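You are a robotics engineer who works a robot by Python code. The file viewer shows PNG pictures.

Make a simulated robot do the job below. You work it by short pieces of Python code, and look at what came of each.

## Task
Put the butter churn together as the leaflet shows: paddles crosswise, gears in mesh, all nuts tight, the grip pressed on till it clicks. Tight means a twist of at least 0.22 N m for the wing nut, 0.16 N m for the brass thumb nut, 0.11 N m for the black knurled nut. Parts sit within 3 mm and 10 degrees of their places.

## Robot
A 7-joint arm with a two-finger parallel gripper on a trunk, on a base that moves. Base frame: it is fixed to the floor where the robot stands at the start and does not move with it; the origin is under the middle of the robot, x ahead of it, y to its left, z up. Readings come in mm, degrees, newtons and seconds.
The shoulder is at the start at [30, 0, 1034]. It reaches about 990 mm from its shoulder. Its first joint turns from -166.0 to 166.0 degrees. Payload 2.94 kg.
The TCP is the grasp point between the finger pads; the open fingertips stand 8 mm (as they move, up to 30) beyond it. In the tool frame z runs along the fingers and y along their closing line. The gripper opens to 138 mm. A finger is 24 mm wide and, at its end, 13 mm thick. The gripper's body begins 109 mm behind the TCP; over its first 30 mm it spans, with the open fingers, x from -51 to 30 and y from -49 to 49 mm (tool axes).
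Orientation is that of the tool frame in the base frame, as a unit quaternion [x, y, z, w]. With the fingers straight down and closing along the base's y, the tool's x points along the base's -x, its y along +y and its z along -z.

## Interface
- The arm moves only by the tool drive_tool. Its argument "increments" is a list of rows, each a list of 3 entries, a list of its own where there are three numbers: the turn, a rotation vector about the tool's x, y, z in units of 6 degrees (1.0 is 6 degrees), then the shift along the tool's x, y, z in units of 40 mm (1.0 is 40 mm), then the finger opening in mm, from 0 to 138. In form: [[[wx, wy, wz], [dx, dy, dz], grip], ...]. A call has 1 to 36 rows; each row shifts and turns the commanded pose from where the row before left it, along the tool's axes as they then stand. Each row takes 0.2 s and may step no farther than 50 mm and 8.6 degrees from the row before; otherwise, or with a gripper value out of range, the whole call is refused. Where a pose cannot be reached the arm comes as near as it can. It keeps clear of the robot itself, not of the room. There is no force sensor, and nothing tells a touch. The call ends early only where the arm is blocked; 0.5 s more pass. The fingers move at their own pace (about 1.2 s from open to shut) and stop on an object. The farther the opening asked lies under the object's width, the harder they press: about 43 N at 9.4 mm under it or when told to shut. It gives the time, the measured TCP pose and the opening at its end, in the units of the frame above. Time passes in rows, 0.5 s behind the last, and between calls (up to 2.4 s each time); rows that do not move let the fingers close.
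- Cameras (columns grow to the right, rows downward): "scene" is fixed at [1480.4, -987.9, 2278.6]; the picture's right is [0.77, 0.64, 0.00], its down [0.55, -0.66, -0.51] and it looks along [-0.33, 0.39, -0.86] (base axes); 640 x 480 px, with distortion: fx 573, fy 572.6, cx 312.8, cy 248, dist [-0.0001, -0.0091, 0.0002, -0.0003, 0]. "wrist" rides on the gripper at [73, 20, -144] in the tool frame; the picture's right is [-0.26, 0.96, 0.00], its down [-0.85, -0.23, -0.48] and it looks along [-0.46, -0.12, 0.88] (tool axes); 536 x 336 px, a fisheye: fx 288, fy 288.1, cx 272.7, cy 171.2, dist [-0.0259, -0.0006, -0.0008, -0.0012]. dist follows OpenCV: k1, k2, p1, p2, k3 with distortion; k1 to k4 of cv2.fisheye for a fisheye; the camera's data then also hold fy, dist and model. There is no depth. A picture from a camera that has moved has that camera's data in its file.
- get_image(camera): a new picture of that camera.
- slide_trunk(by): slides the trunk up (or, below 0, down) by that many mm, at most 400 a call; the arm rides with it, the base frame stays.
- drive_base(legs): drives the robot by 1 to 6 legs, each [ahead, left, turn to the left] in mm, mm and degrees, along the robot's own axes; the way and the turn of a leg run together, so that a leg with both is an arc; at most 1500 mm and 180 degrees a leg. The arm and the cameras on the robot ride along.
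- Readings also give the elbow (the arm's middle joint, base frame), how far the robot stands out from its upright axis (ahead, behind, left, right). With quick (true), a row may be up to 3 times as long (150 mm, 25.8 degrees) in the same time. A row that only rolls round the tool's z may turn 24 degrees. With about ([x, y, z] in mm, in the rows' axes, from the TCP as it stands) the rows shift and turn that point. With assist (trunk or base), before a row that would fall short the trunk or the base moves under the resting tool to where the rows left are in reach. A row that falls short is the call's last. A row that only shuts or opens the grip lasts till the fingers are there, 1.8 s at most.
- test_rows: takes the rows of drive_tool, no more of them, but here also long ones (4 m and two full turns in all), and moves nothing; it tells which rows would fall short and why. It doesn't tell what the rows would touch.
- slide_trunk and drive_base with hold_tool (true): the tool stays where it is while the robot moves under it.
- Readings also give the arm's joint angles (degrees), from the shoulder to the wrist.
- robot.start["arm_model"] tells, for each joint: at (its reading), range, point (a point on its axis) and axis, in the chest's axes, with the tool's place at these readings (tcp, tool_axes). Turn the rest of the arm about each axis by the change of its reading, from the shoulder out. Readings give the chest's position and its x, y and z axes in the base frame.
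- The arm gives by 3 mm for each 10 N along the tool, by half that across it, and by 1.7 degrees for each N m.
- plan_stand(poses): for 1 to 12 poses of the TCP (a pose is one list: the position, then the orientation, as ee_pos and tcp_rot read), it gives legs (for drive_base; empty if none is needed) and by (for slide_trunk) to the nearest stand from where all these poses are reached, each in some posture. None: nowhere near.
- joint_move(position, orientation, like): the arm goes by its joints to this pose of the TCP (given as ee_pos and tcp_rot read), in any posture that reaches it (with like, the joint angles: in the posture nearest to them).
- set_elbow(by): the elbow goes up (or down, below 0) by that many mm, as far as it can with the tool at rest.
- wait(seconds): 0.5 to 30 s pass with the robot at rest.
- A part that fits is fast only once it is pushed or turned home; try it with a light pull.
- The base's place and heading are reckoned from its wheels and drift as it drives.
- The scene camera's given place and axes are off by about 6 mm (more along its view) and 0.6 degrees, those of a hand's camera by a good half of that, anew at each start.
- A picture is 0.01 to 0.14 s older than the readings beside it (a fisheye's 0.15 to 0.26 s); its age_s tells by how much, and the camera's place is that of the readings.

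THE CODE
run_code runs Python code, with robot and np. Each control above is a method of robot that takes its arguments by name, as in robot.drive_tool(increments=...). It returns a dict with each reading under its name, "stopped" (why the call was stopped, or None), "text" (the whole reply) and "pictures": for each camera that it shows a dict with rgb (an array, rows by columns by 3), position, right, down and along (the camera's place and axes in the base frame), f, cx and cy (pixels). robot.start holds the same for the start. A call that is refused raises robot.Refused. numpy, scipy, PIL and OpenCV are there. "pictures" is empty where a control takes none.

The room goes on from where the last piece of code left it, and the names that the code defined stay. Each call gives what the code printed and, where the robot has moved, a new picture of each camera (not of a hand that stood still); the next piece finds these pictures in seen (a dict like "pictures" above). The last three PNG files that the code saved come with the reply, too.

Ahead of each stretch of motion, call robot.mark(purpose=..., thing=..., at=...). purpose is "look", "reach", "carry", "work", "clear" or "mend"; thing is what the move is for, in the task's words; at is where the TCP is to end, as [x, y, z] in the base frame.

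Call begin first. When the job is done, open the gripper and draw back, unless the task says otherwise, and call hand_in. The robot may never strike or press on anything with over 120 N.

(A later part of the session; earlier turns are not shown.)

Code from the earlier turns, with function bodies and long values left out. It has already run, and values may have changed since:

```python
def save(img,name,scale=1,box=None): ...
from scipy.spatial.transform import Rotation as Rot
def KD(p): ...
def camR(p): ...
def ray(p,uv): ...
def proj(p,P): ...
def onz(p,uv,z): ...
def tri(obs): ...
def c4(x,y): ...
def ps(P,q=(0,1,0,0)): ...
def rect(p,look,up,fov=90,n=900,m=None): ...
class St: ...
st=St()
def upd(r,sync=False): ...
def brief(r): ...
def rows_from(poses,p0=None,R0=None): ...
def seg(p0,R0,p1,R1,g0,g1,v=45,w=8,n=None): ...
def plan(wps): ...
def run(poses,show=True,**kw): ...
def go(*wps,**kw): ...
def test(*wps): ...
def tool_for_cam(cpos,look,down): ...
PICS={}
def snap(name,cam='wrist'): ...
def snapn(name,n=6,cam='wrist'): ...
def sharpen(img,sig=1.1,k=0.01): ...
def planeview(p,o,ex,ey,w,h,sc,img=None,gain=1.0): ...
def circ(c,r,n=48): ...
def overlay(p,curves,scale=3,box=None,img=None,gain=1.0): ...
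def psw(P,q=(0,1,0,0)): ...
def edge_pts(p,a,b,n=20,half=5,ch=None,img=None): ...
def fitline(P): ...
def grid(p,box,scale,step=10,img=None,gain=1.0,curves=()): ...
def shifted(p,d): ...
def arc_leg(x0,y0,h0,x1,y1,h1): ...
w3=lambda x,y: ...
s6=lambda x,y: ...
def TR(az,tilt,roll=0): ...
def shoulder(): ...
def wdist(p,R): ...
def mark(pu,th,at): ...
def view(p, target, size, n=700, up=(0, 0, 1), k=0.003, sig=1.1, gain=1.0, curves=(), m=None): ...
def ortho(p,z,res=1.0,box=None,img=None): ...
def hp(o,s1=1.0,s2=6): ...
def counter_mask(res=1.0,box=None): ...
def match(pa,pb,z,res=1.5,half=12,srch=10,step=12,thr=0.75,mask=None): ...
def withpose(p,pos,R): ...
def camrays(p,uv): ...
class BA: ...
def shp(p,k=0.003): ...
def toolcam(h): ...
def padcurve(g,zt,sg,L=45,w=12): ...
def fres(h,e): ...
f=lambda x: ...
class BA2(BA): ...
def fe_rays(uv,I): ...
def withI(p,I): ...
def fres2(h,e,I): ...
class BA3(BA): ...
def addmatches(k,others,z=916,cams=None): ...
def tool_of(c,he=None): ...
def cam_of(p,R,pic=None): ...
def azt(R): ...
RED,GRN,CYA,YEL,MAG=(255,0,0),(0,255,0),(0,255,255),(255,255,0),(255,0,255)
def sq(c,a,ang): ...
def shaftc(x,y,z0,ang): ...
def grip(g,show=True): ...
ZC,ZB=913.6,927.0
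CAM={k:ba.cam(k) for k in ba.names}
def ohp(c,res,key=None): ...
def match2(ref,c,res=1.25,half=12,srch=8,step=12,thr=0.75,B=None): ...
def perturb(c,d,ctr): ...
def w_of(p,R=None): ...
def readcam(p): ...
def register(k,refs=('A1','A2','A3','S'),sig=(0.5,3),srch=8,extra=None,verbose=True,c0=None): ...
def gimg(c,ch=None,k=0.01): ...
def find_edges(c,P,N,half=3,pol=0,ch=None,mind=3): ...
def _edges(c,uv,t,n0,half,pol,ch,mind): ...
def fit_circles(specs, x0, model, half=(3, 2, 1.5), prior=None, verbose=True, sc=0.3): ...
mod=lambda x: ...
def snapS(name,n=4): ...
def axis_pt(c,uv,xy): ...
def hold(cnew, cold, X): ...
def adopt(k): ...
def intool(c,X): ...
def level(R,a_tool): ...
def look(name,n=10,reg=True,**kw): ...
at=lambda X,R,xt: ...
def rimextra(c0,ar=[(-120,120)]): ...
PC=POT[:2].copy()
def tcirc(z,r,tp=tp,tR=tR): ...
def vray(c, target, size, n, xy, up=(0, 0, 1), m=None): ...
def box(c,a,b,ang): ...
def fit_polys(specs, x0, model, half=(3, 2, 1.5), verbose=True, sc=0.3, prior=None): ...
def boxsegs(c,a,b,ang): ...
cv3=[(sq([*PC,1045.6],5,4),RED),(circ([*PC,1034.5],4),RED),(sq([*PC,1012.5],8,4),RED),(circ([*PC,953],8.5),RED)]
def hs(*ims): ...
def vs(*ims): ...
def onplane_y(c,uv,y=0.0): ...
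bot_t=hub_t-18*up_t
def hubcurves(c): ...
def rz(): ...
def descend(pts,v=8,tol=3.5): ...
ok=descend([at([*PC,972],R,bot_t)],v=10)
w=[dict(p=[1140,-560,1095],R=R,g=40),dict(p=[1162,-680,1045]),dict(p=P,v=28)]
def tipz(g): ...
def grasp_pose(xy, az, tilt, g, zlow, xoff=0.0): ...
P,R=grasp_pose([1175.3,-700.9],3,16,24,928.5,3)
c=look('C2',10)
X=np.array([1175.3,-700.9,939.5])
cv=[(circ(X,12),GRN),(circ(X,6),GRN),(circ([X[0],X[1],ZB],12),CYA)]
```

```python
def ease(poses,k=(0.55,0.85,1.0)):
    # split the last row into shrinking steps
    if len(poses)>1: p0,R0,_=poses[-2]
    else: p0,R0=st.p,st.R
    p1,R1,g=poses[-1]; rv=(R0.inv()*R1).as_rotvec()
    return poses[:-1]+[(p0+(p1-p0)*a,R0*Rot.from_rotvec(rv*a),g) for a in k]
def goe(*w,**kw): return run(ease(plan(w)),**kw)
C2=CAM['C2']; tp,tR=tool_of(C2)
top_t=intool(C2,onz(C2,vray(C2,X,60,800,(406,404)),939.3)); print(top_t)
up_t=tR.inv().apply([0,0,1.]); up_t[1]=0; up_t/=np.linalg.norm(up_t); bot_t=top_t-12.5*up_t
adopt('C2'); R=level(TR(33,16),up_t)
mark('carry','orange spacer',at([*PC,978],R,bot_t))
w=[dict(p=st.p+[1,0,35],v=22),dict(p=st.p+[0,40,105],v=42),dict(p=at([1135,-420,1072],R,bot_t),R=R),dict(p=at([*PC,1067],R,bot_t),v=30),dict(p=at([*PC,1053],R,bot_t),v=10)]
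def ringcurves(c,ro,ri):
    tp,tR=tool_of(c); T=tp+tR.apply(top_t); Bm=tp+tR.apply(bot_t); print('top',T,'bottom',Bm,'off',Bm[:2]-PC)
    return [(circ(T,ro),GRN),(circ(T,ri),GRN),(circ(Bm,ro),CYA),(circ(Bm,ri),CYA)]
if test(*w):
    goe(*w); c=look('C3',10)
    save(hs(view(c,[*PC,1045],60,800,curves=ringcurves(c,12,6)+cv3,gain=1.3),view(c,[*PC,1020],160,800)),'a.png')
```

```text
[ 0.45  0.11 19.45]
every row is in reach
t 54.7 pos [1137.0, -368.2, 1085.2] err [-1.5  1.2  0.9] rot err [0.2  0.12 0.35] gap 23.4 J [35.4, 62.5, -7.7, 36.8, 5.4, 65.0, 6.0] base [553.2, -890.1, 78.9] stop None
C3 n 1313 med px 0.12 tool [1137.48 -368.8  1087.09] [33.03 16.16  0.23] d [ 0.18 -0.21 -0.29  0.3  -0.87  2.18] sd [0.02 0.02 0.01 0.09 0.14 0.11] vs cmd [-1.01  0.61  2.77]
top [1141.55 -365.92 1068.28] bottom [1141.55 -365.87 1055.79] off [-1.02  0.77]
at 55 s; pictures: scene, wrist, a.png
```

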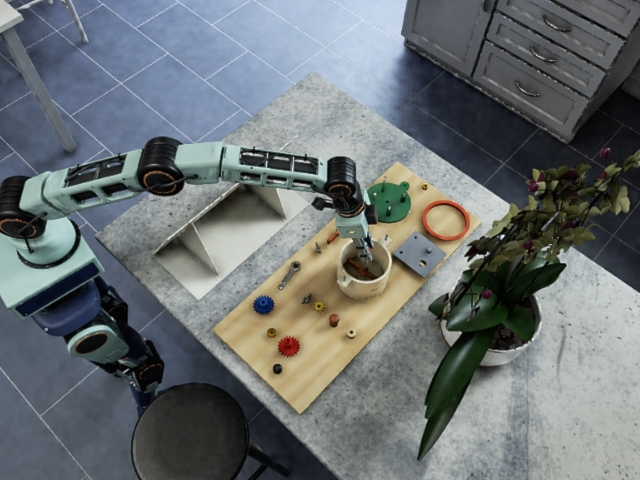

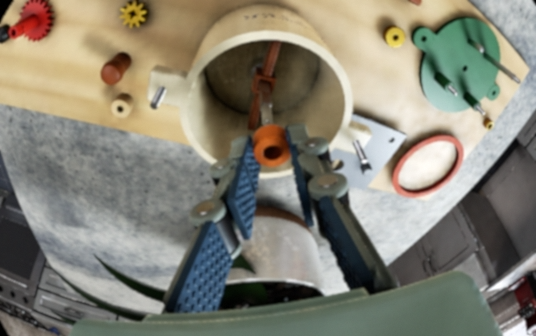

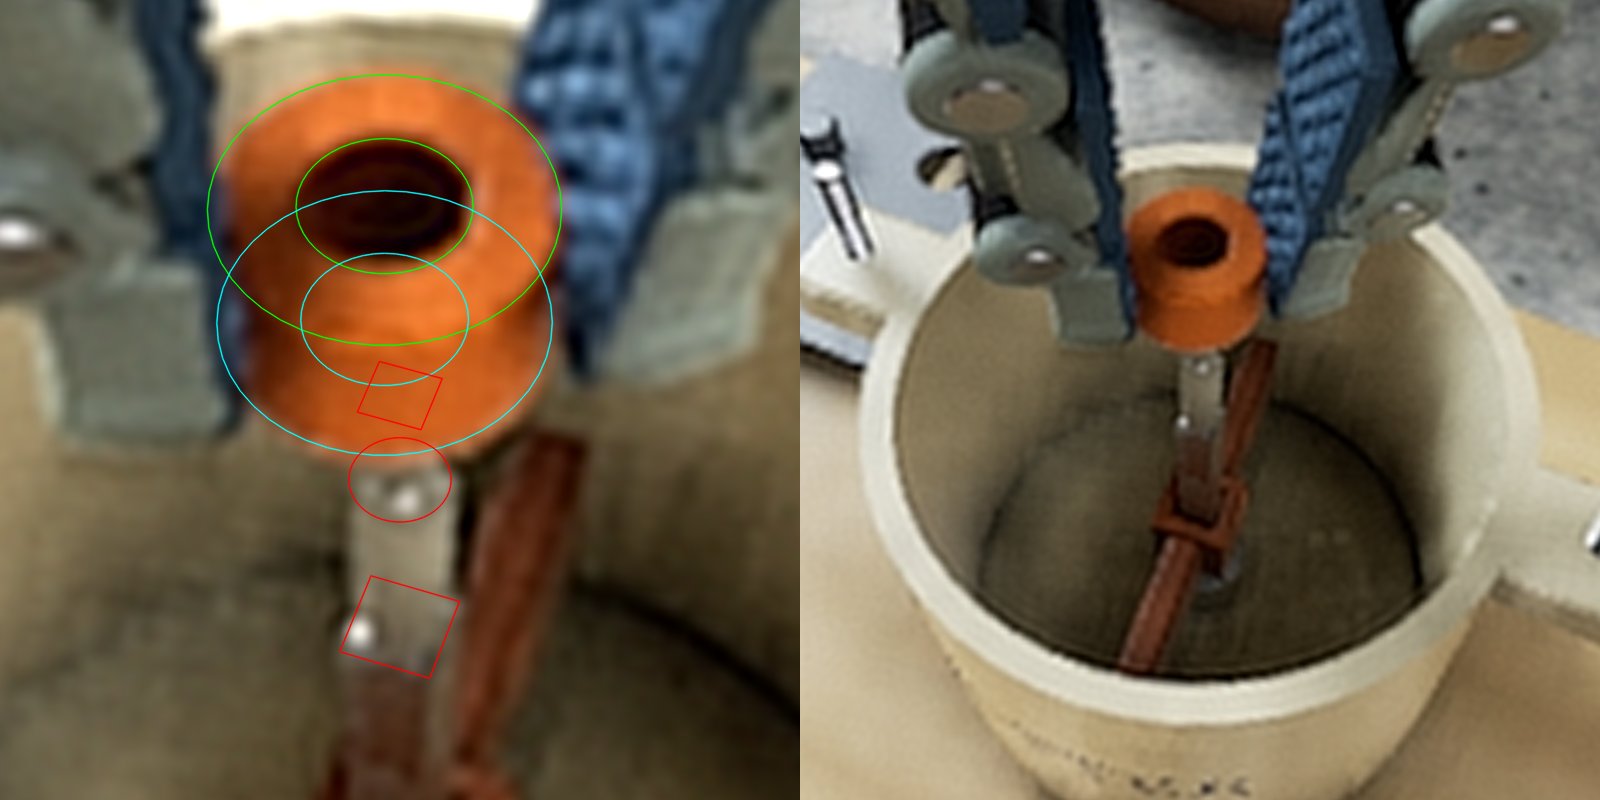

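```python
adopt('C3'); R=st.R; aim=PC+[-0.3,0.25]
go(dict(p=at([*aim,1050],R,bot_t),v=8),show=False)
ok=descend([at([*aim,z],R,bot_t) for z in (1028,1003,981)],v=9)
if ok:
    c=look('C4',6); ringcurves(c,12,6)
    mark('clear','orange spacer',st.p+[0,0,90])
    run([(st.p,st.R,31)],False)
    go(dict(p=st.p+[0,0,45],v=22),dict(p=st.p+[-6,-4,92],v=30))
    c=look('C5',10)
    cv=[(circ([*PC,984.5],12),GRN),(box([*PC,969],104,6,2),YEL)]
    save(hs(view(c,[*PC,990],120,800,curves=cv+cv3,gain=1.3),view(snapS('S9',2),[*PC,990],160,800,curves=cv)),'a.png')
```

```text
at [1138.2 -369.3 1059.3] lag [0.1  0.61 0.3 ] gap 23.4
at [1138.2 -369.3 1034.3] lag [-1.3  -0.89 -1.  ] gap 23.4
at [1138.2 -369.3 1012.3] lag [-1.2   0.71 -1.  ] gap 23.4
C4 n 857 med px 0.13 tool [1137.39 -368.7  1012.33] [33.03 16.05  0.19] d [ 0.13 -0.16 -0.27 -0.17 -0.84  1.78] sd [0.02 0.02 0.02 0.13 0.18 0.15] vs cmd [-0.81  0.61  0.02]
top [1141.44 -365.86  993.51] bottom [1141.43 -365.82  981.01] off [-1.14  0.81]
t 60.6 pos [1132.6, -373.0, 1104.6] err [0.4 0.3 0.3] rot err [-0.07  0.11  0.32] gap 31.1 J [35.3, 60.1, -7.7, 38.7, 5.3, 65.5, 5.9] base [553.2, -890.1, 78.9] stop None
C5 n 1296 med px 0.11 tool [1134.26 -372.63 1098.15] [33.02 16.3   0.25] d [ 0.34 -0.25 -0.34  1.37  0.29 -6.53] sd [0.02 0.02 0.01 0.1  0.15 0.1 ] vs cmd [ 2.06  0.68 -6.16]
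at 61 s; pictures: scene, wrist, a.png
```

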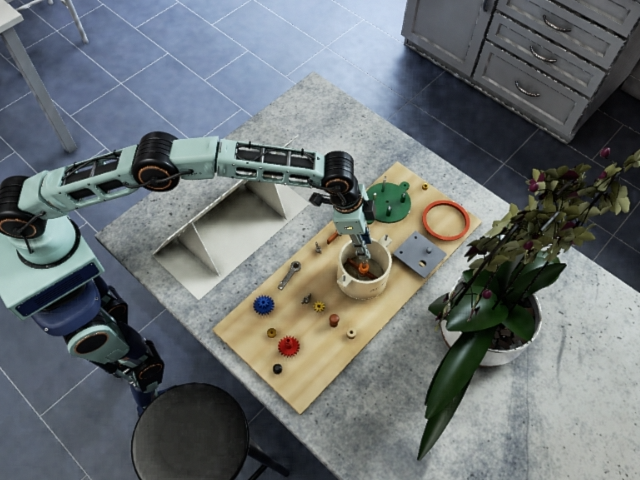

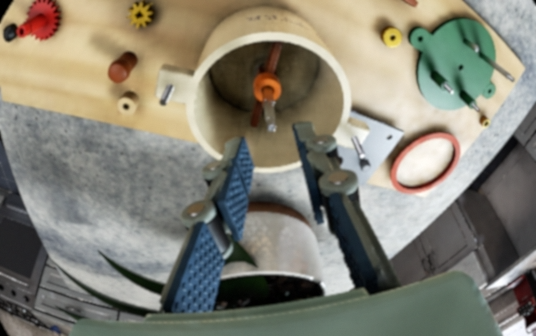

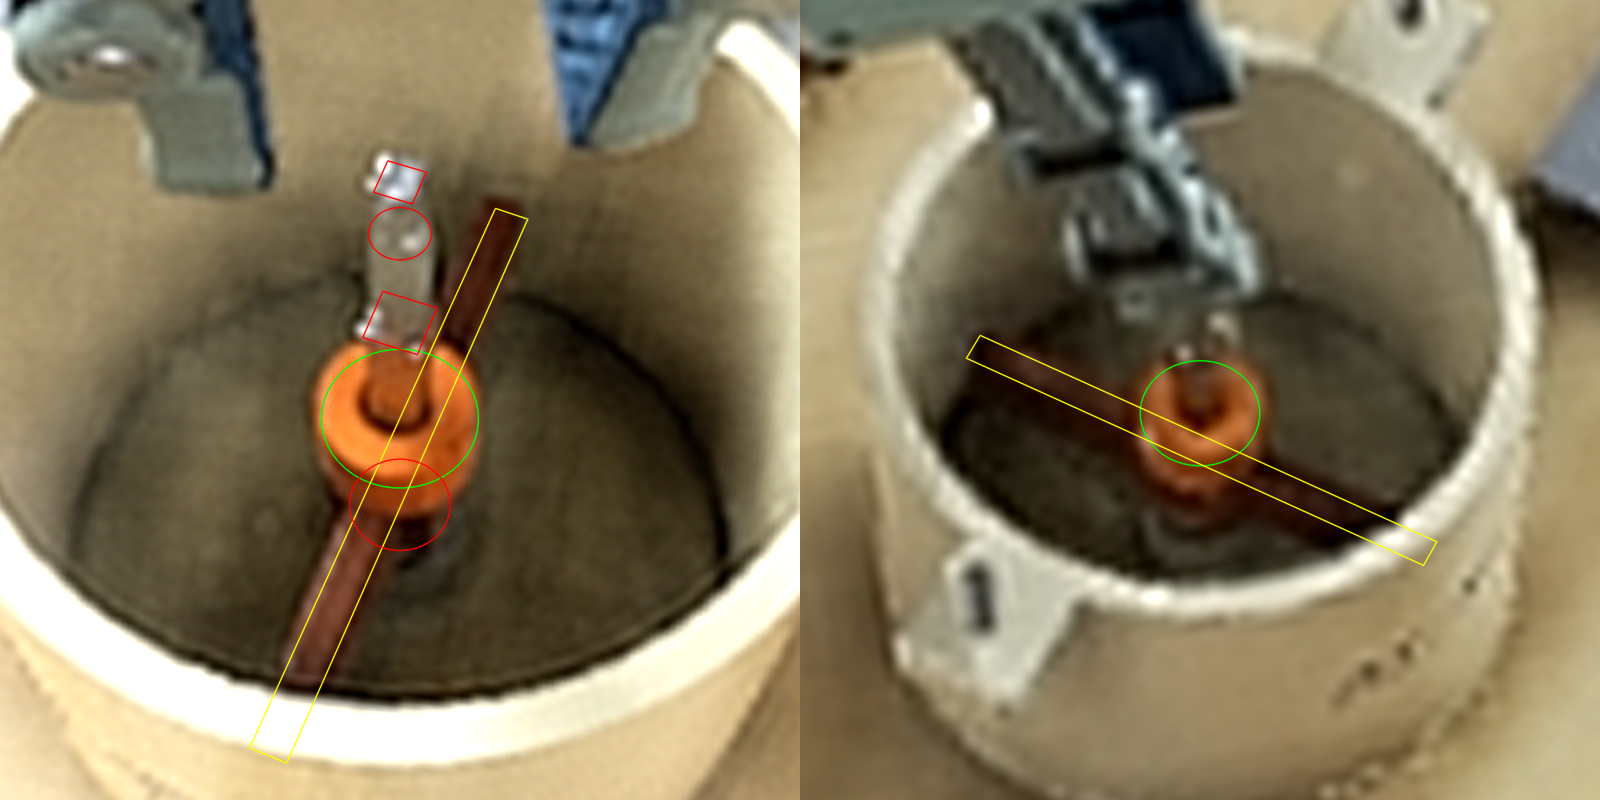

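```python
for i in range(3):
    r=robot.get_image(camera='wrist'); print({k:v for k,v in r.items() if k not in('pictures',)}, r['pictures']['wrist']['age_s'], r['pictures']['wrist']['position'])
c=look('C6',6)
print(PICS['C5']['sd'],PICS['C6']['sd'],PICS['C5']['position'])
```

```text
{'stopped': None, 'text': 'taken', 'taken': ''} 0.217 [1029.8 -417.2 1223.8]
{'stopped': None, 'text': 'taken', 'taken': ''} 0.217 [1029.8 -417.2 1223.8]
{'stopped': None, 'text': 'taken', 'taken': ''} 0.217 [1029.8 -417.2 1223.8]
C6 n 1298 med px 0.11 tool [1134.27 -372.64 1098.14] [33.02 16.3   0.25] d [ 0.34 -0.25 -0.34  1.38  0.28 -6.53] sd [0.02 0.02 0.01 0.1  0.15 0.1 ] vs cmd [ 2.07  0.67 -6.16]
3.8124101161956787 5.731870651245117 [1029.8 -417.2 1223.8]
at 61 s; pictures: none, as the robot has not moved
```

```python
r=upd(robot.wait(seconds=0.5)); brief(r)
c=look('C7',6)
```

```text
t 61.1 pos [1132.7, -372.4, 1102.4] err [ 0.5  0.9 -1.9] rot err [-0.07  0.11  0.32] gap 31.1 J [35.3, 60.2, -7.7, 38.6, 5.3, 65.6, 5.9] base [553.2, -890.1, 78.9] stop None
C7 n 1327 med px 0.11 tool [1133.58 -372.64 1103.68] [33.01 16.14  0.2 ] d [ 0.23 -0.17 -0.33  0.54  0.22 -0.43] sd [0.02 0.02 0.01 0.09 0.15 0.1 ] vs cmd [ 1.38  0.67 -0.62]
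at 61 s; pictures: scene, wrist
```

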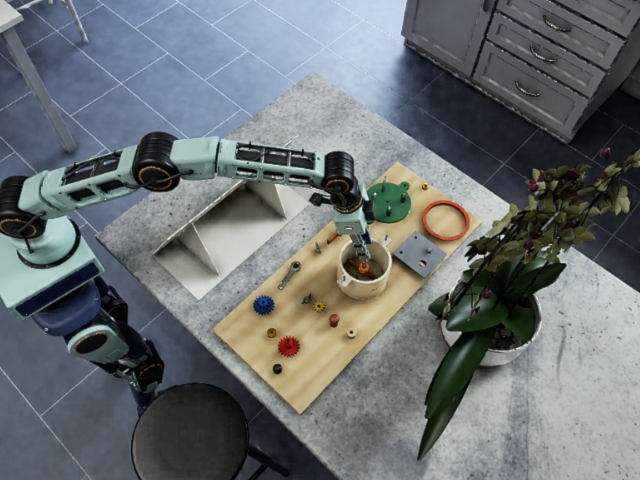

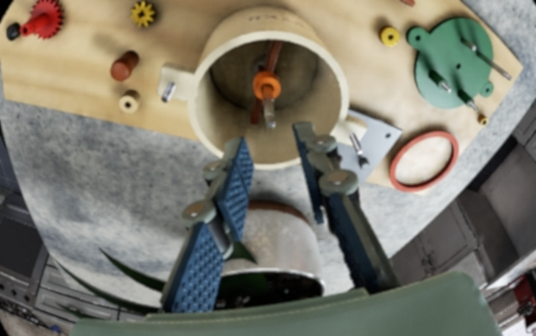

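```python
def held(poses,n=2): return poses+[poses[-1]]*n
def goh(*w,**kw): return run(held(plan(w)),**kw)
STATIC=['A0','A4','A8','B2','C2','C7']
adopt('C7')
P,R=grasp_pose([1011.6,-295.5],88.5,29,18,928.5,3); print(P)
mark('reach','second paddle',P)
w=[dict(p=[1060,-335,1095],R=TR(65,24),g=40),dict(p=P+[0,-8,100],R=R),dict(p=P+[0,0,42],v=30)]
if test(*w):
    goh(*w); c=look('D1',10)
    X=np.array([1011.6,-295.5,944.5])
    cv=[(box(X,18,18,88.5),GRN),(box([X[0],X[1],926.5],18,18,88.5),CYA),(box(X,9,9,88.5),GRN),(box(X-[0,0,2],104,6,88.5),YEL)]
    save(hs(view(c,X-[0,0,8],70,550,curves=cv,m=800),view(CAM['A1'],X,70,550,curves=cv,m=800),view(CAM['S'],X,70,550,curves=cv,m=800)),'a.png')
```

```text
[1011.29 -307.39  960.51]
every row is in reach
t 63.9 pos [1008.5, -307.8, 1002.8] err [-2.8 -0.4  0.3] rot err [-0.08  0.23  0.3 ] gap 39.9 J [46.9, 55.9, 19.8, 71.1, 8.7, 35.3, -54.5] base [553.2, -890.2, 78.9] stop None
D1 n 521 med px 0.13 tool [1011.56 -306.61 1001.81] [88.69 28.89  0.31] d [ 0.05  0.24 -0.21  2.   -0.03 -0.63] sd [0.03 0.02 0.03 0.18 0.2  0.23] vs cmd [ 0.27  0.78 -0.7 ]
at 64 s; pictures: scene, wrist, a.png
```

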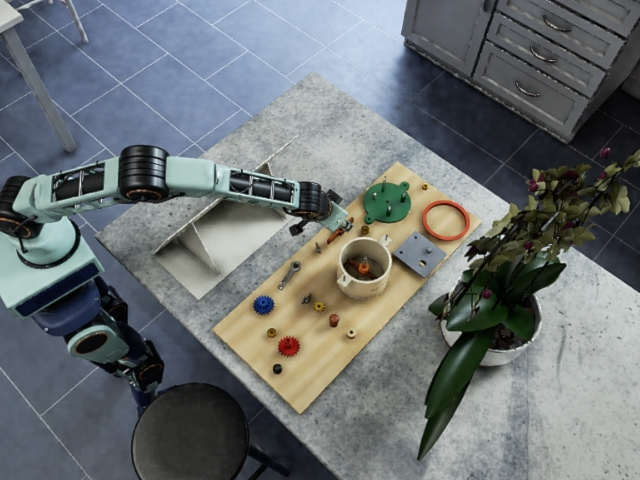

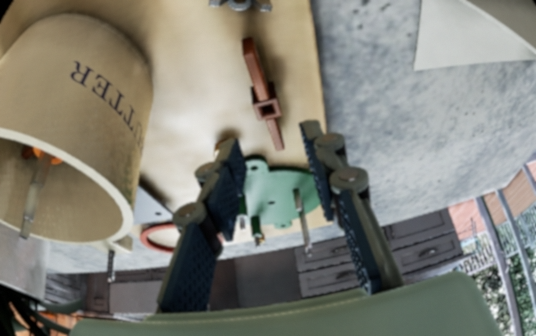

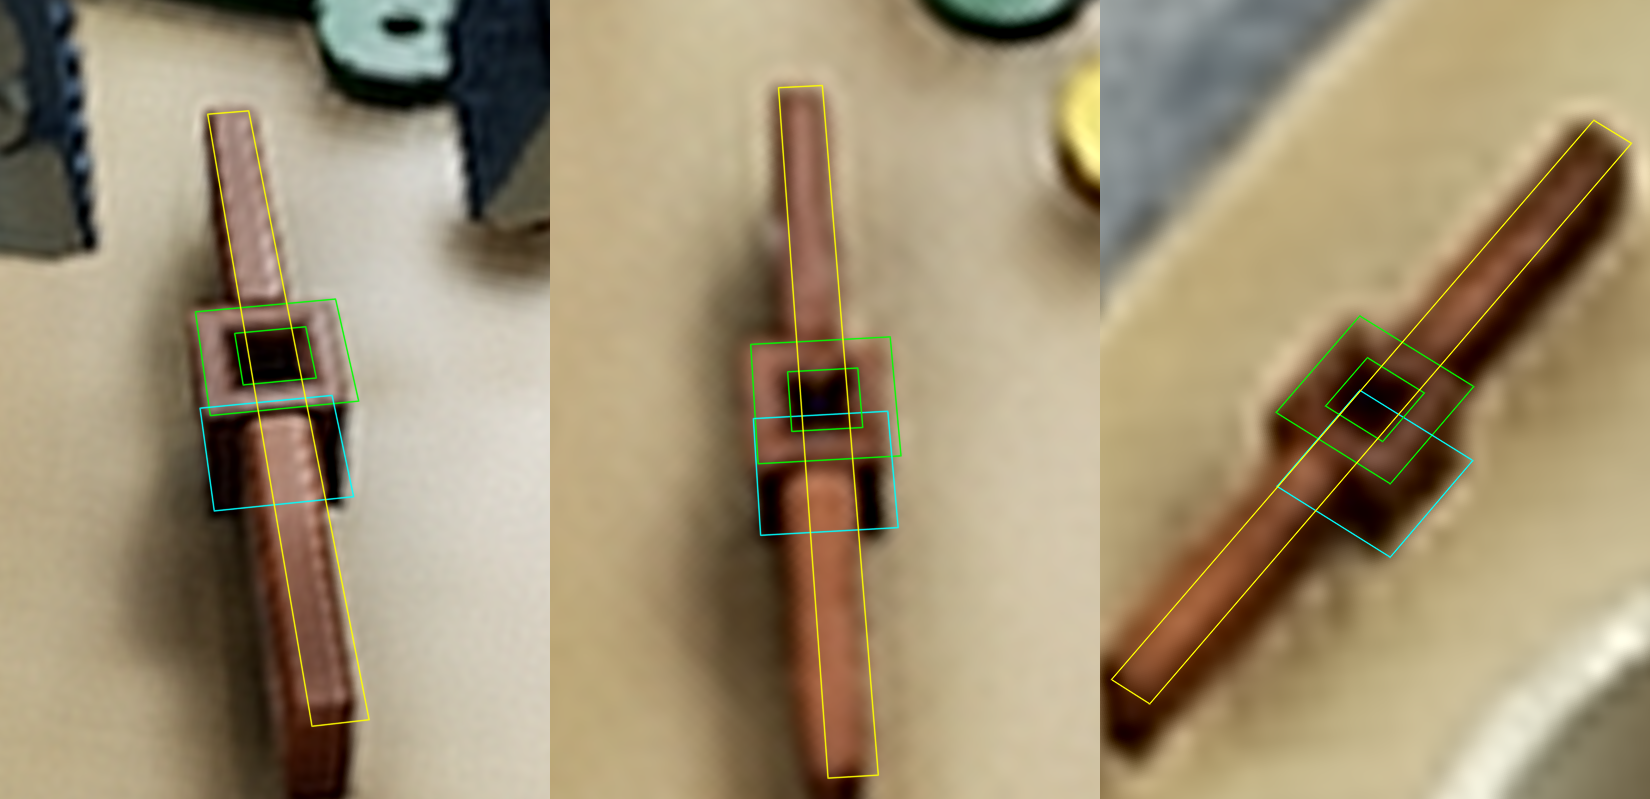

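```python
adopt('D1')
P,R=grasp_pose([1011.1,-295.6],87.6,29,18,928.3,4); print(P)
run(plan([dict(p=P+[0,0,12],R=R,g=30,v=20),dict(p=P,v=12)]),False)
run([(st.p,st.R,0)]*2)
c=look('D2',10)
X=np.array([1011.1,-295.6,944.5]); print('hub in tool',intool(c,X))
cv=[(box(X,18,18,87.6),GRN),(box([X[0],X[1],926.5],18,18,87.6),CYA),(box(X,9,9,87.6),GRN)]
save(hs(view(c,X,60,800,curves=cv,gain=1.5),view(c,X,160,800)),'a.png')
```

```text
[1010.64 -306.61  960.31]
t 66.2 pos [1007.9, -308.1, 960.2] err [-2.7 -1.5 -0.1] rot err [ 0.25 -0.18  0.18] gap 18.1 J [46.8, 59.4, 19.8, 72.4, 8.7, 29.9, -55.3] base [553.2, -890.1, 78.9] stop None
D2 n 480 med px 0.14 tool [1009.14 -306.87  960.24] [87.66 29.28 -0.08] d [ 0.16  0.09 -0.28  2.23 -1.23 -0.56] sd [0.03 0.04 0.03 0.18 0.29 0.25] vs cmd [-1.5  -0.26 -0.07]
hub in tool [-2.19 -1.48 19.27]
at 66 s; pictures: scene, wrist, a.png
```

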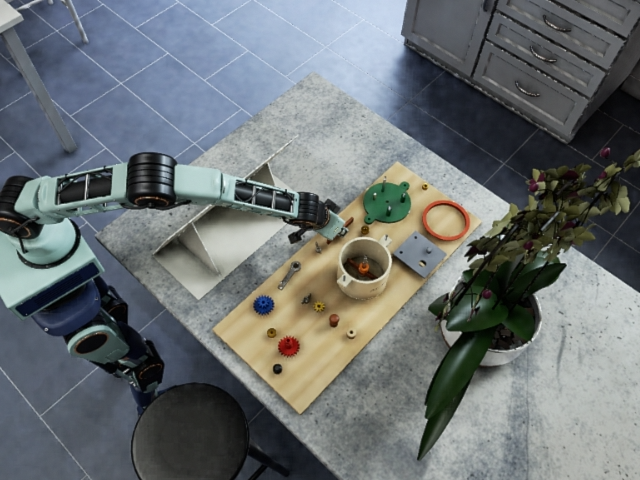

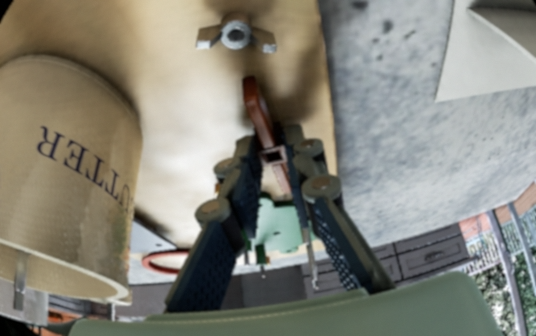

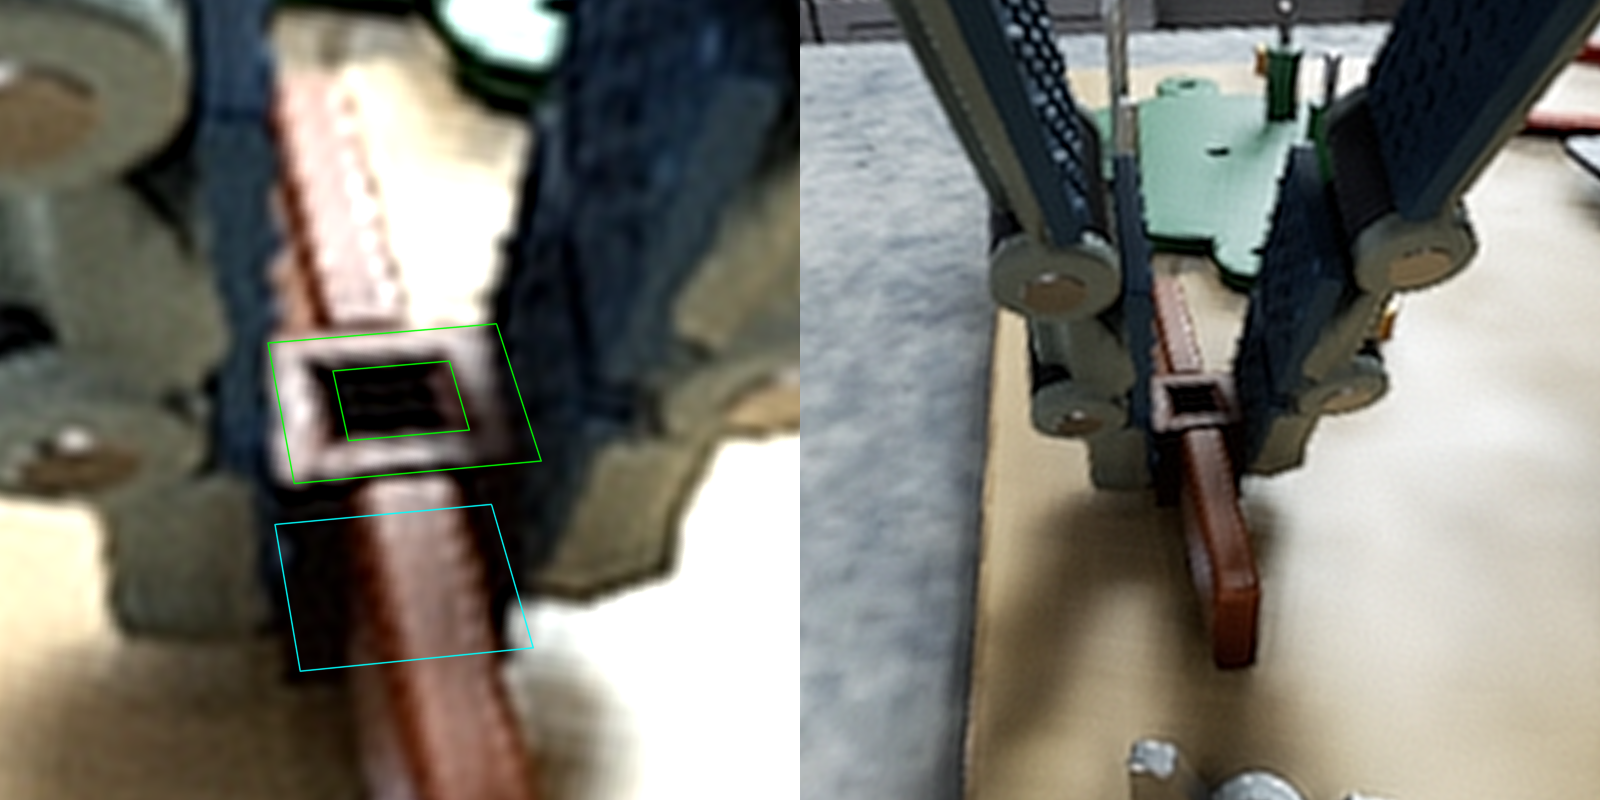

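```python
D2=CAM['D2']; tp,tR=tool_of(D2); STATIC+=['D1','D2']
hub_t=intool(D2,onz(D2,vray(D2,X,60,800,(391,403)),944.3)); print(hub_t); hub_t[1]*=0.5
up_t=tR.inv().apply([0,0,1.]); up_t[1]=0; up_t/=np.linalg.norm(up_t); bot_t=hub_t-18*up_t
adopt('D2'); R=level(TR(92.7,29.3),up_t)
mark('carry','second paddle',at([*PC,990],R,bot_t))
w=[dict(p=st.p+[0,0,35],v=22),dict(p=st.p+[10,-12,115],v=42),dict(p=at([1075,-345,1070],R,bot_t),R=R),dict(p=at([*PC,1066],R,bot_t),v=35),dict(p=at([*PC,1053],R,bot_t),v=13)]
print(wdist(w[-2]['p'],R))
if test(*w):
    goh(*w); c=look('D3',10); STATIC.append('D3')
    cv=[(circ([*PC,986.5],12),GRN),(box([*PC,970],104,6,2.5),YEL)]
    save(hs(view(c,[*PC,1045],70,800,curves=hubcurves(c)+cv3,gain=1.3),view(c,[*PC,1020],160,800,curves=cv)),'a.png')
```

```text
[-2.03 -0.82 19.41]
694.5214899885968
every row is in reach
t 68.9 pos [1144.5, -377.2, 1087.8] err [1.8 0.7 0.9] rot err [-0.1  -0.15 -0.22] gap 18.1 J [54.7, 64.8, 20.5, 37.9, 7.6, 64.5, -64.2] base [553.2, -890.1, 78.9] stop None
D3 n 880 med px 0.15 tool [1144.37 -379.91 1088.15] [92.33 29.25 -0.12] d [ 0.26  0.07 -0.28  1.04 -2.53  1.39] sd [0.02 0.02 0.02 0.16 0.09 0.1 ] vs cmd [ 1.68 -2.01  1.21]
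hub top [1144.36 -368.65 1072.21] bottom [1144.39 -368.66 1054.21] az 92.33
at 69 s; pictures: scene, wrist, a.png
```

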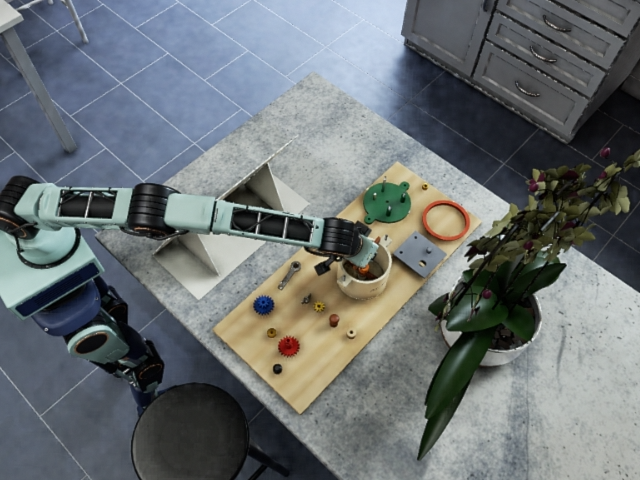

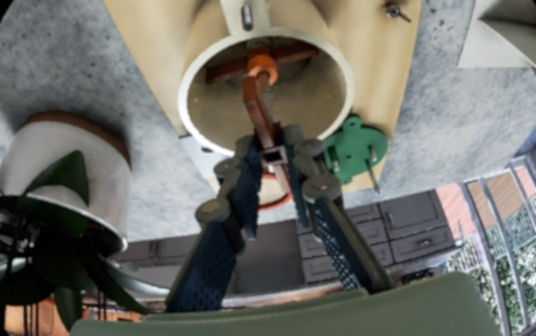

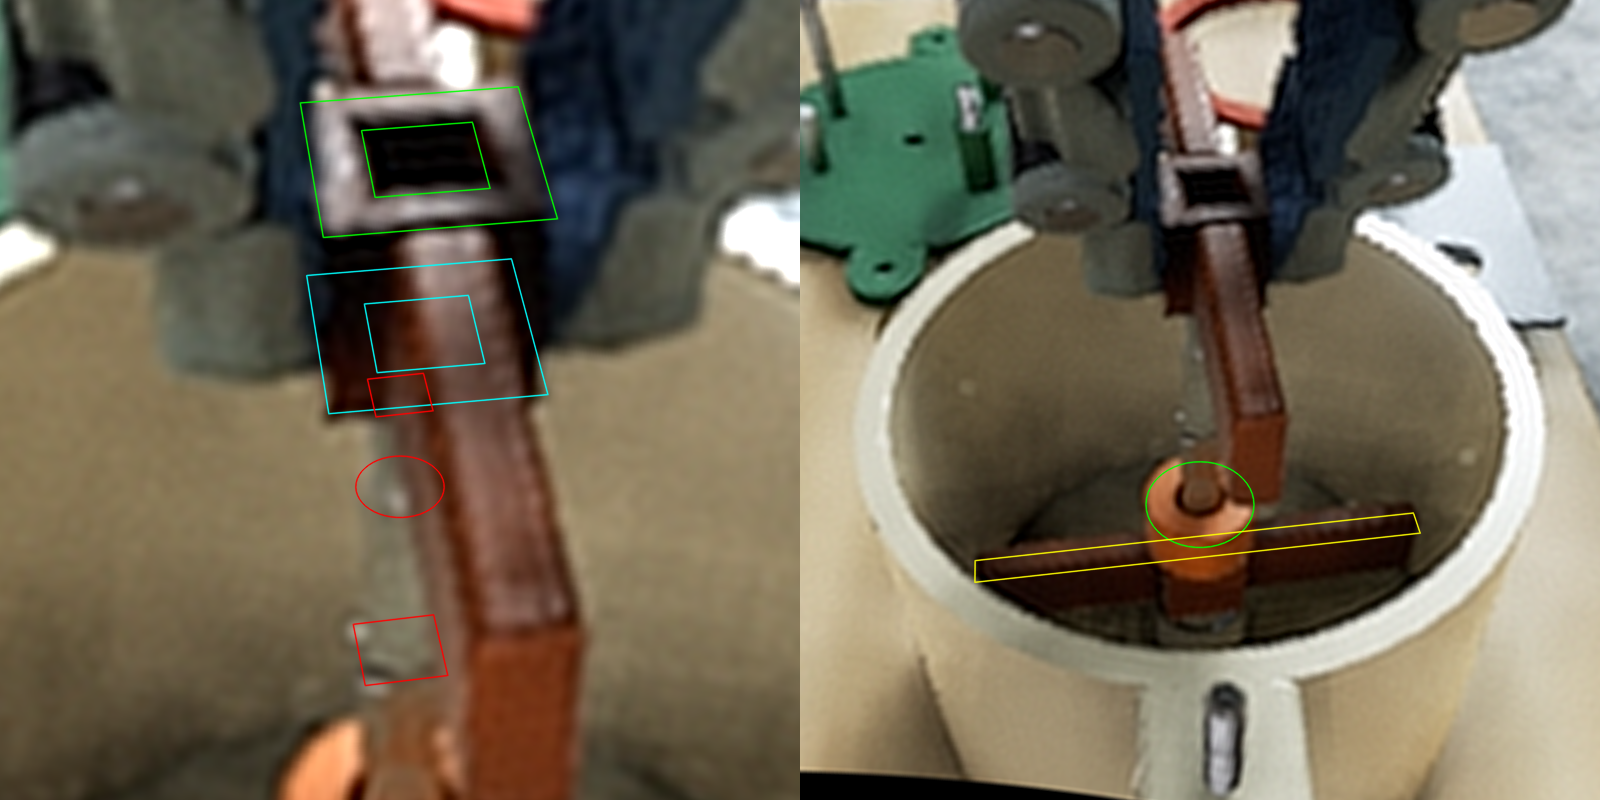

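```python
adopt('D3'); R=level(TR(92.8,29.25),up_t); aim=PC+[0.2,-0.2]
go(dict(p=at([*aim,1050],R,bot_t),R=R,v=8),show=False)
ok=descend([at([*aim,z],R,bot_t) for z in (1028,1004,991)],v=9)
run([(st.p,st.R,st.g)],False)
c=look('D4',8)
save(hs(view(c,[*PC,1015],70,800,curves=hubcurves(c)+cv3,gain=1.3),view(c,[*PC,1020],160,800,curves=cv)),'a.png')
```

```text
at [1142.9 -378.1 1061.9] lag [-2.71  1.5  -2.34] gap 18.1
at [1142.9 -378.1 1037.9] lag [-4.41  1.8   1.06] gap 18.1
at [1142.9 -378.1 1024.9] lag [-3.11  0.5   0.16] gap 18.1
D4 n 702 med px 0.17 tool [1140.74 -379.31 1025.5 ] [92.84 29.2  -0.12] d [ 0.14 -0.04 -0.28  1.08 -1.46 -0.11] sd [0.02 0.02 0.02 0.16 0.07 0.09] vs cmd [-2.17 -1.21  0.56]
hub top [1140.63 -368.06 1009.54] bottom [1140.67 -368.08  991.54] az 92.84
at 73 s; pictures: scene, wrist, a.png
```

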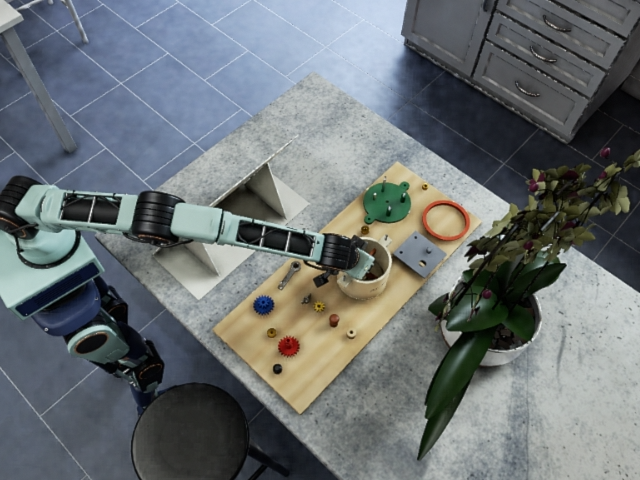

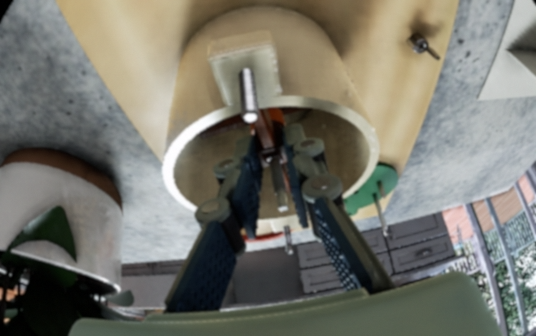

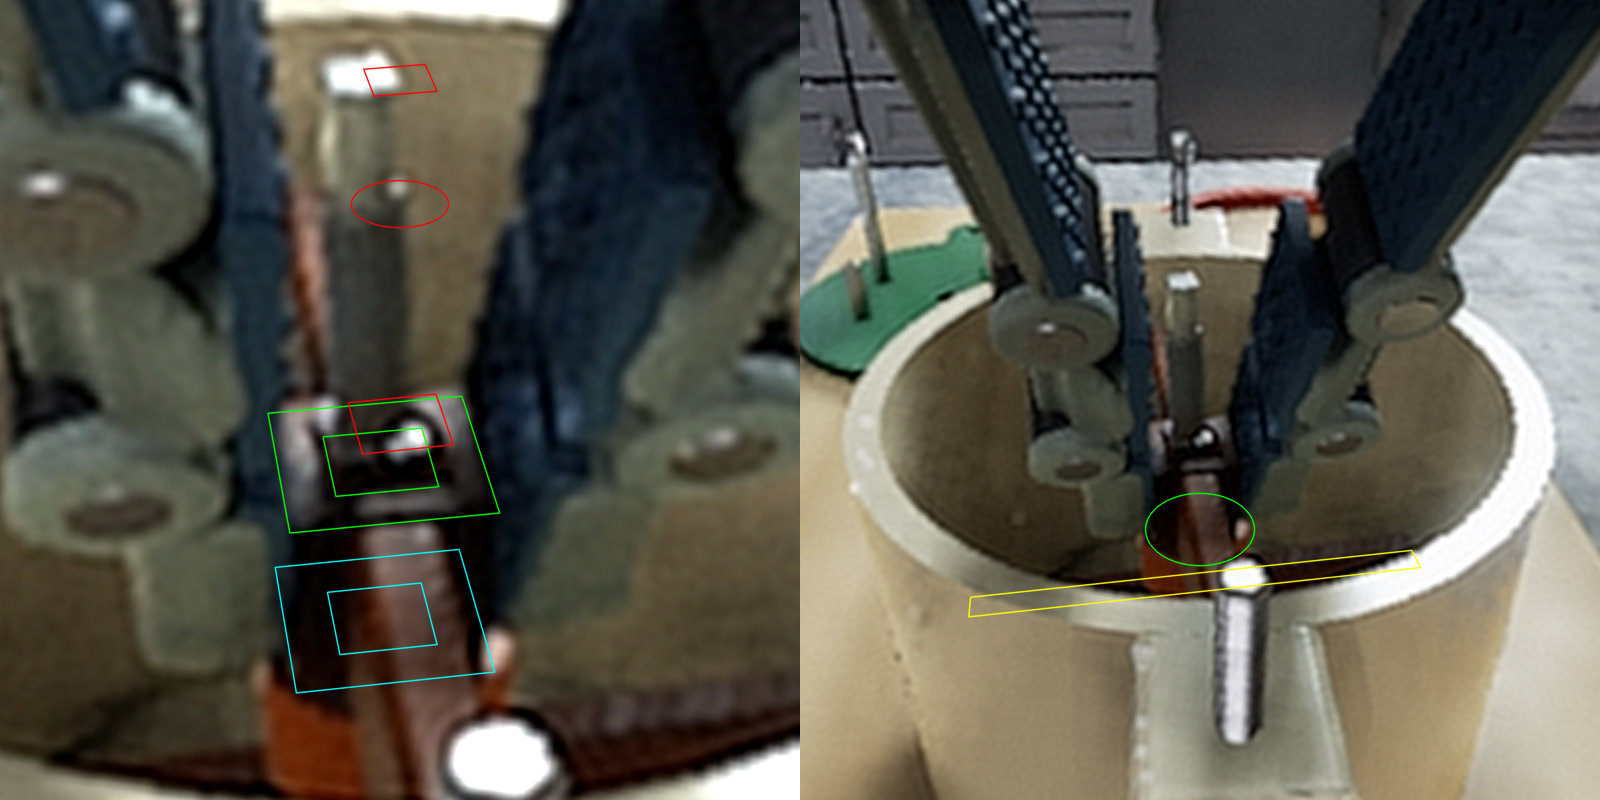

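```python
LOG=[]
_run=run
def run(poses,show=True,**kw):
    p0,R0=st.p.copy(),st.R; r=_run(poses,show,**kw)
    LOG.append(dict(dp=R0.inv().apply(st.p-p0),dR=R0.inv()*st.R,mp=st.mp.copy(),mR=st.mR,J=r['joint angles'],t=r['clock'],pos=r['pictures']['wrist']['position'] if 'wrist' in r['pictures'] else None)); return r
adopt('D4'); R=st.R
P=at([*PC,989],R,bot_t)
mark('clear','second paddle',P+[0,0,85])
run([(P,R,0),(P,R,0),(P,R,27)]+held(plan([dict(p=P+[0,0,40],v=22,g=27),dict(p=P+[0,-8,85],v=30)])[0:]))
c=look('D5',8); STATIC+=['D4','D5']
cv=[(box([*PC,1006],18,18,92.8),GRN),(box([*PC,1004],104,6,92.8),YEL),(box([*PC,970],104,6,2.8),YEL)]
save(hs(view(c,[*PC,1000],130,800,curves=cv+cv3,gain=1.3),view(snapS('S9',2),[*PC,990],160,800,curves=cv)),'a.png')
```

```text
t 74.8 pos [1145.1, -383.4, 1109.8] err [2.5 2.5 1.8] rot err [-0.13  0.07  0.25] gap 27.3 J [54.7, 64.3, 20.3, 35.0, 7.7, 68.0, -64.1] base [553.2, -890.1, 78.9] stop None
D5 n 927 med px 0.16 tool [1146.21 -383.64 1110.94] [92.85 29.14 -0.16] d [ 0.18  0.   -0.25  0.26 -2.54  1.44] sd [0.02 0.02 0.01 0.16 0.1  0.11] vs cmd [3.56 2.21 2.98]
at 75 s; pictures: scene, wrist, a.png
```

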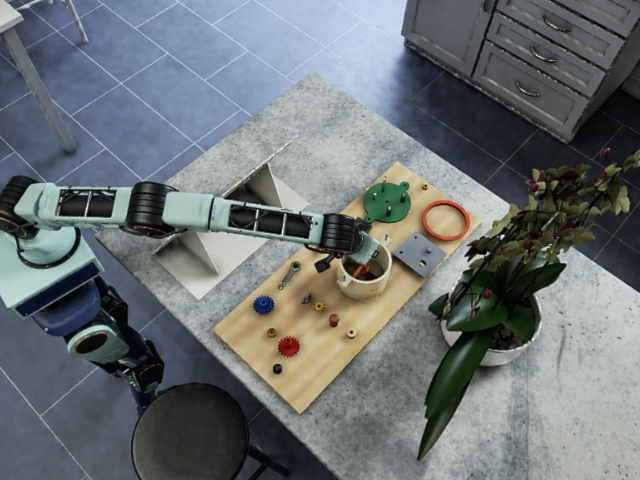

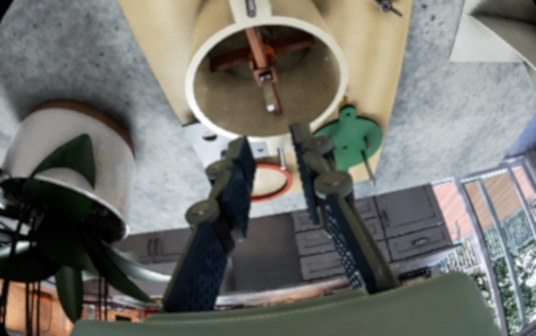

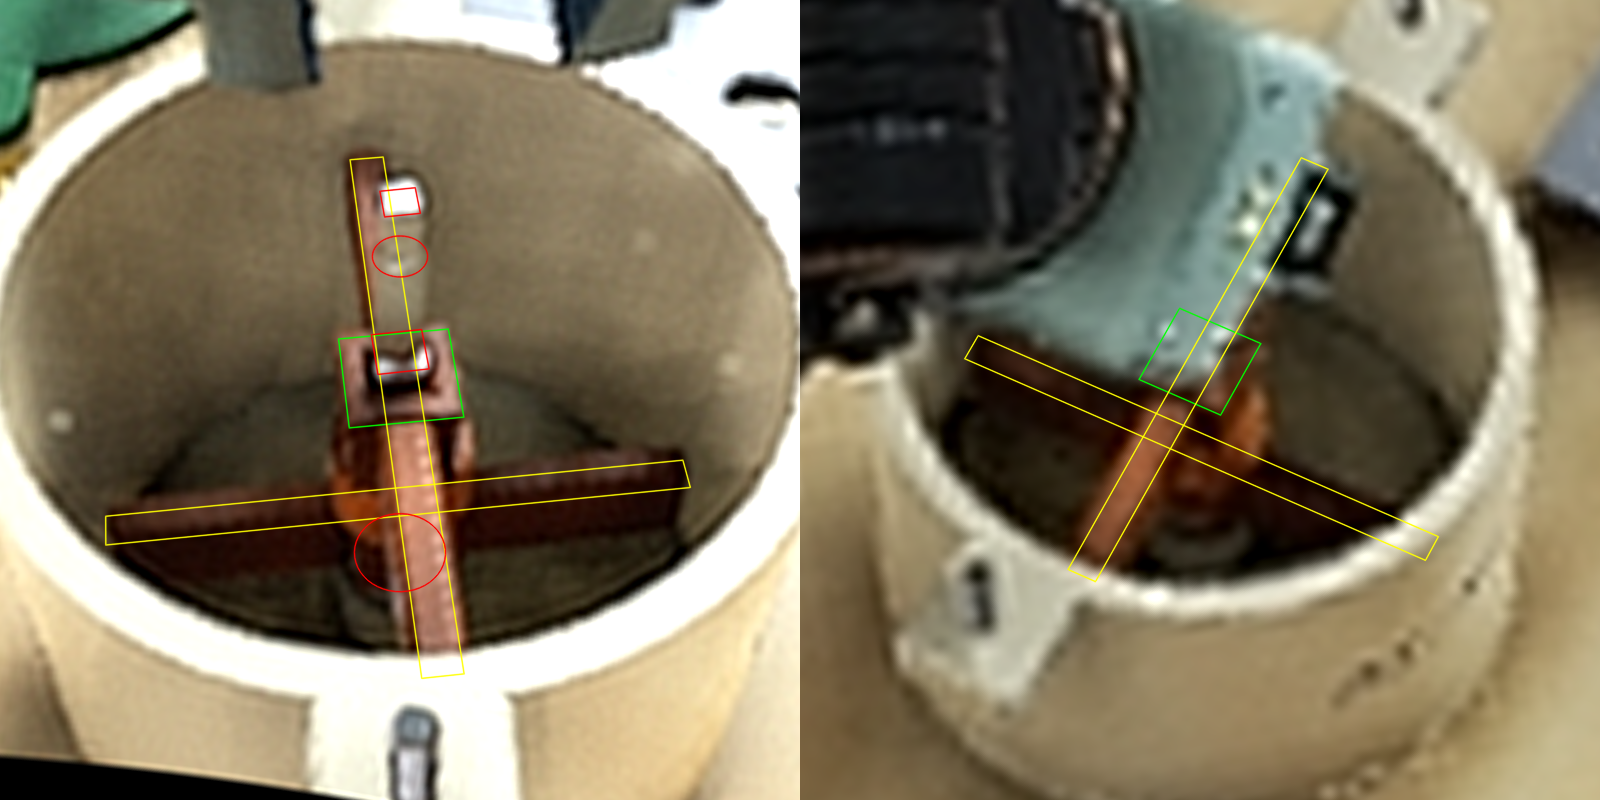

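```python
adopt('D5')
for i in range(3):
    run([(st.p,st.R,st.g)]); print(LOG[-1]['pos']); c=look('D6%d'%i,4,refs=('D5',))
```

```text
t 75.0 pos [1145.0, -383.4, 1110.0] err [-1.2  0.2 -0.9] rot err [-0.12  0.01  0.3 ] gap 27.3 J [54.7, 64.3, 20.4, 35.0, 7.7, 68.0, -64.1] base [553.2, -890.1, 78.9] stop None
None
D60 n 593 med px 0.06 tool [1146.34 -383.57 1109.85] [92.86 29.13 -0.06] d [ 0.14  0.08 -0.25  0.57 -2.53  0.17] sd [0.02 0.02 0.01 0.17 0.1  0.11] vs cmd [ 0.14  0.07 -1.09]
t 75.3 pos [1144.9, -383.4, 1109.8] err [-1.3  0.2 -1.1] rot err [-0.12  0.01  0.3 ] gap 27.3 J [54.7, 64.4, 20.4, 35.0, 7.7, 68.0, -64.1] base [553.2, -890.1, 78.9] stop None
None
D61 n 589 med px 0.05 tool [1146.23 -383.52 1109.87] [92.88 29.17 -0.05] d [ 0.17  0.09 -0.24  0.48 -2.48  0.3 ] sd [0.02 0.02 0.01 0.17 0.1  0.11] vs cmd [ 0.02  0.12 -1.06]
t 75.6 pos [1145.0, -383.4, 1109.8] err [-1.2  0.2 -1.1] rot err [-0.12  0.01  0.3 ] gap 27.3 J [54.7, 64.4, 20.4, 35.0, 7.7, 68.0, -64.1] base [553.2, -890.1, 78.9] stop None
None
D62 n 588 med px 0.06 tool [1146.22 -383.55 1109.73] [92.89 29.16 -0.04] d [ 0.17  0.1  -0.23  0.46 -2.49  0.28] sd [0.02 0.02 0.01 0.17 0.1  0.12] vs cmd [ 0.01  0.1  -1.2 ]
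at 76 s; pictures: scene, wrist
```

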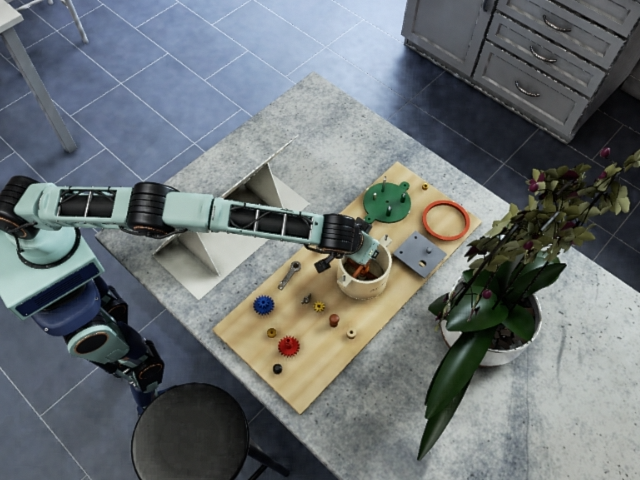

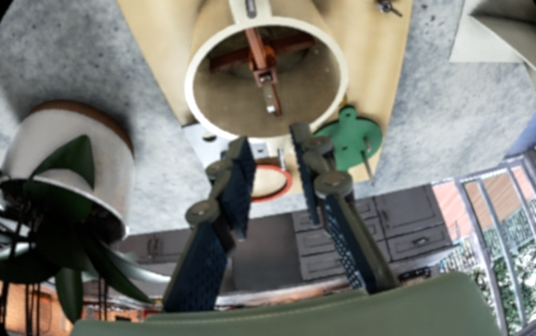

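```python
for k in ('D1','D2','D3','D4'): print(k,CAM[k]['position'])
X,e=tri([(CAM['D2'],(236,36)),(CAM['A1'],w3(1003,83)),(CAM['D4'],(417.5,43.5))]); print(X,e)
save(hs(view(CAM['D2'],X-[0,0,3],50,550,gain=1.2),view(CAM['D4'],X-[0,0,3],50,550,gain=1.2),view(CAM['A7'],[1068,-510,938],50,550)),'a.png')
save(hs(view(CAM['A7'],[1215,-75,935],150,800),view(CAM['D1'],[1215,-75,935],150,800)),'b.png')
save(hs(view(CAM['C3'],[1050,-125,945],190,800),view(CAM['D1'],[1050,-125,955],190,800)),'c.png')
```

```text
D1 [ 988.63 -440.13 1093.28]
D2 [ 983.18 -440.54 1050.66]
D3 [1129.3  -515.21 1178.62]
D4 [1126.87 -514.65 1116.09]
[1002.84 -377.98  931.53] [array([-0.2, -3.6]), array([0.1, 0.4]), array([0.1, 1.4])]
at 76 s; pictures: a.png, b.png, c.png
```

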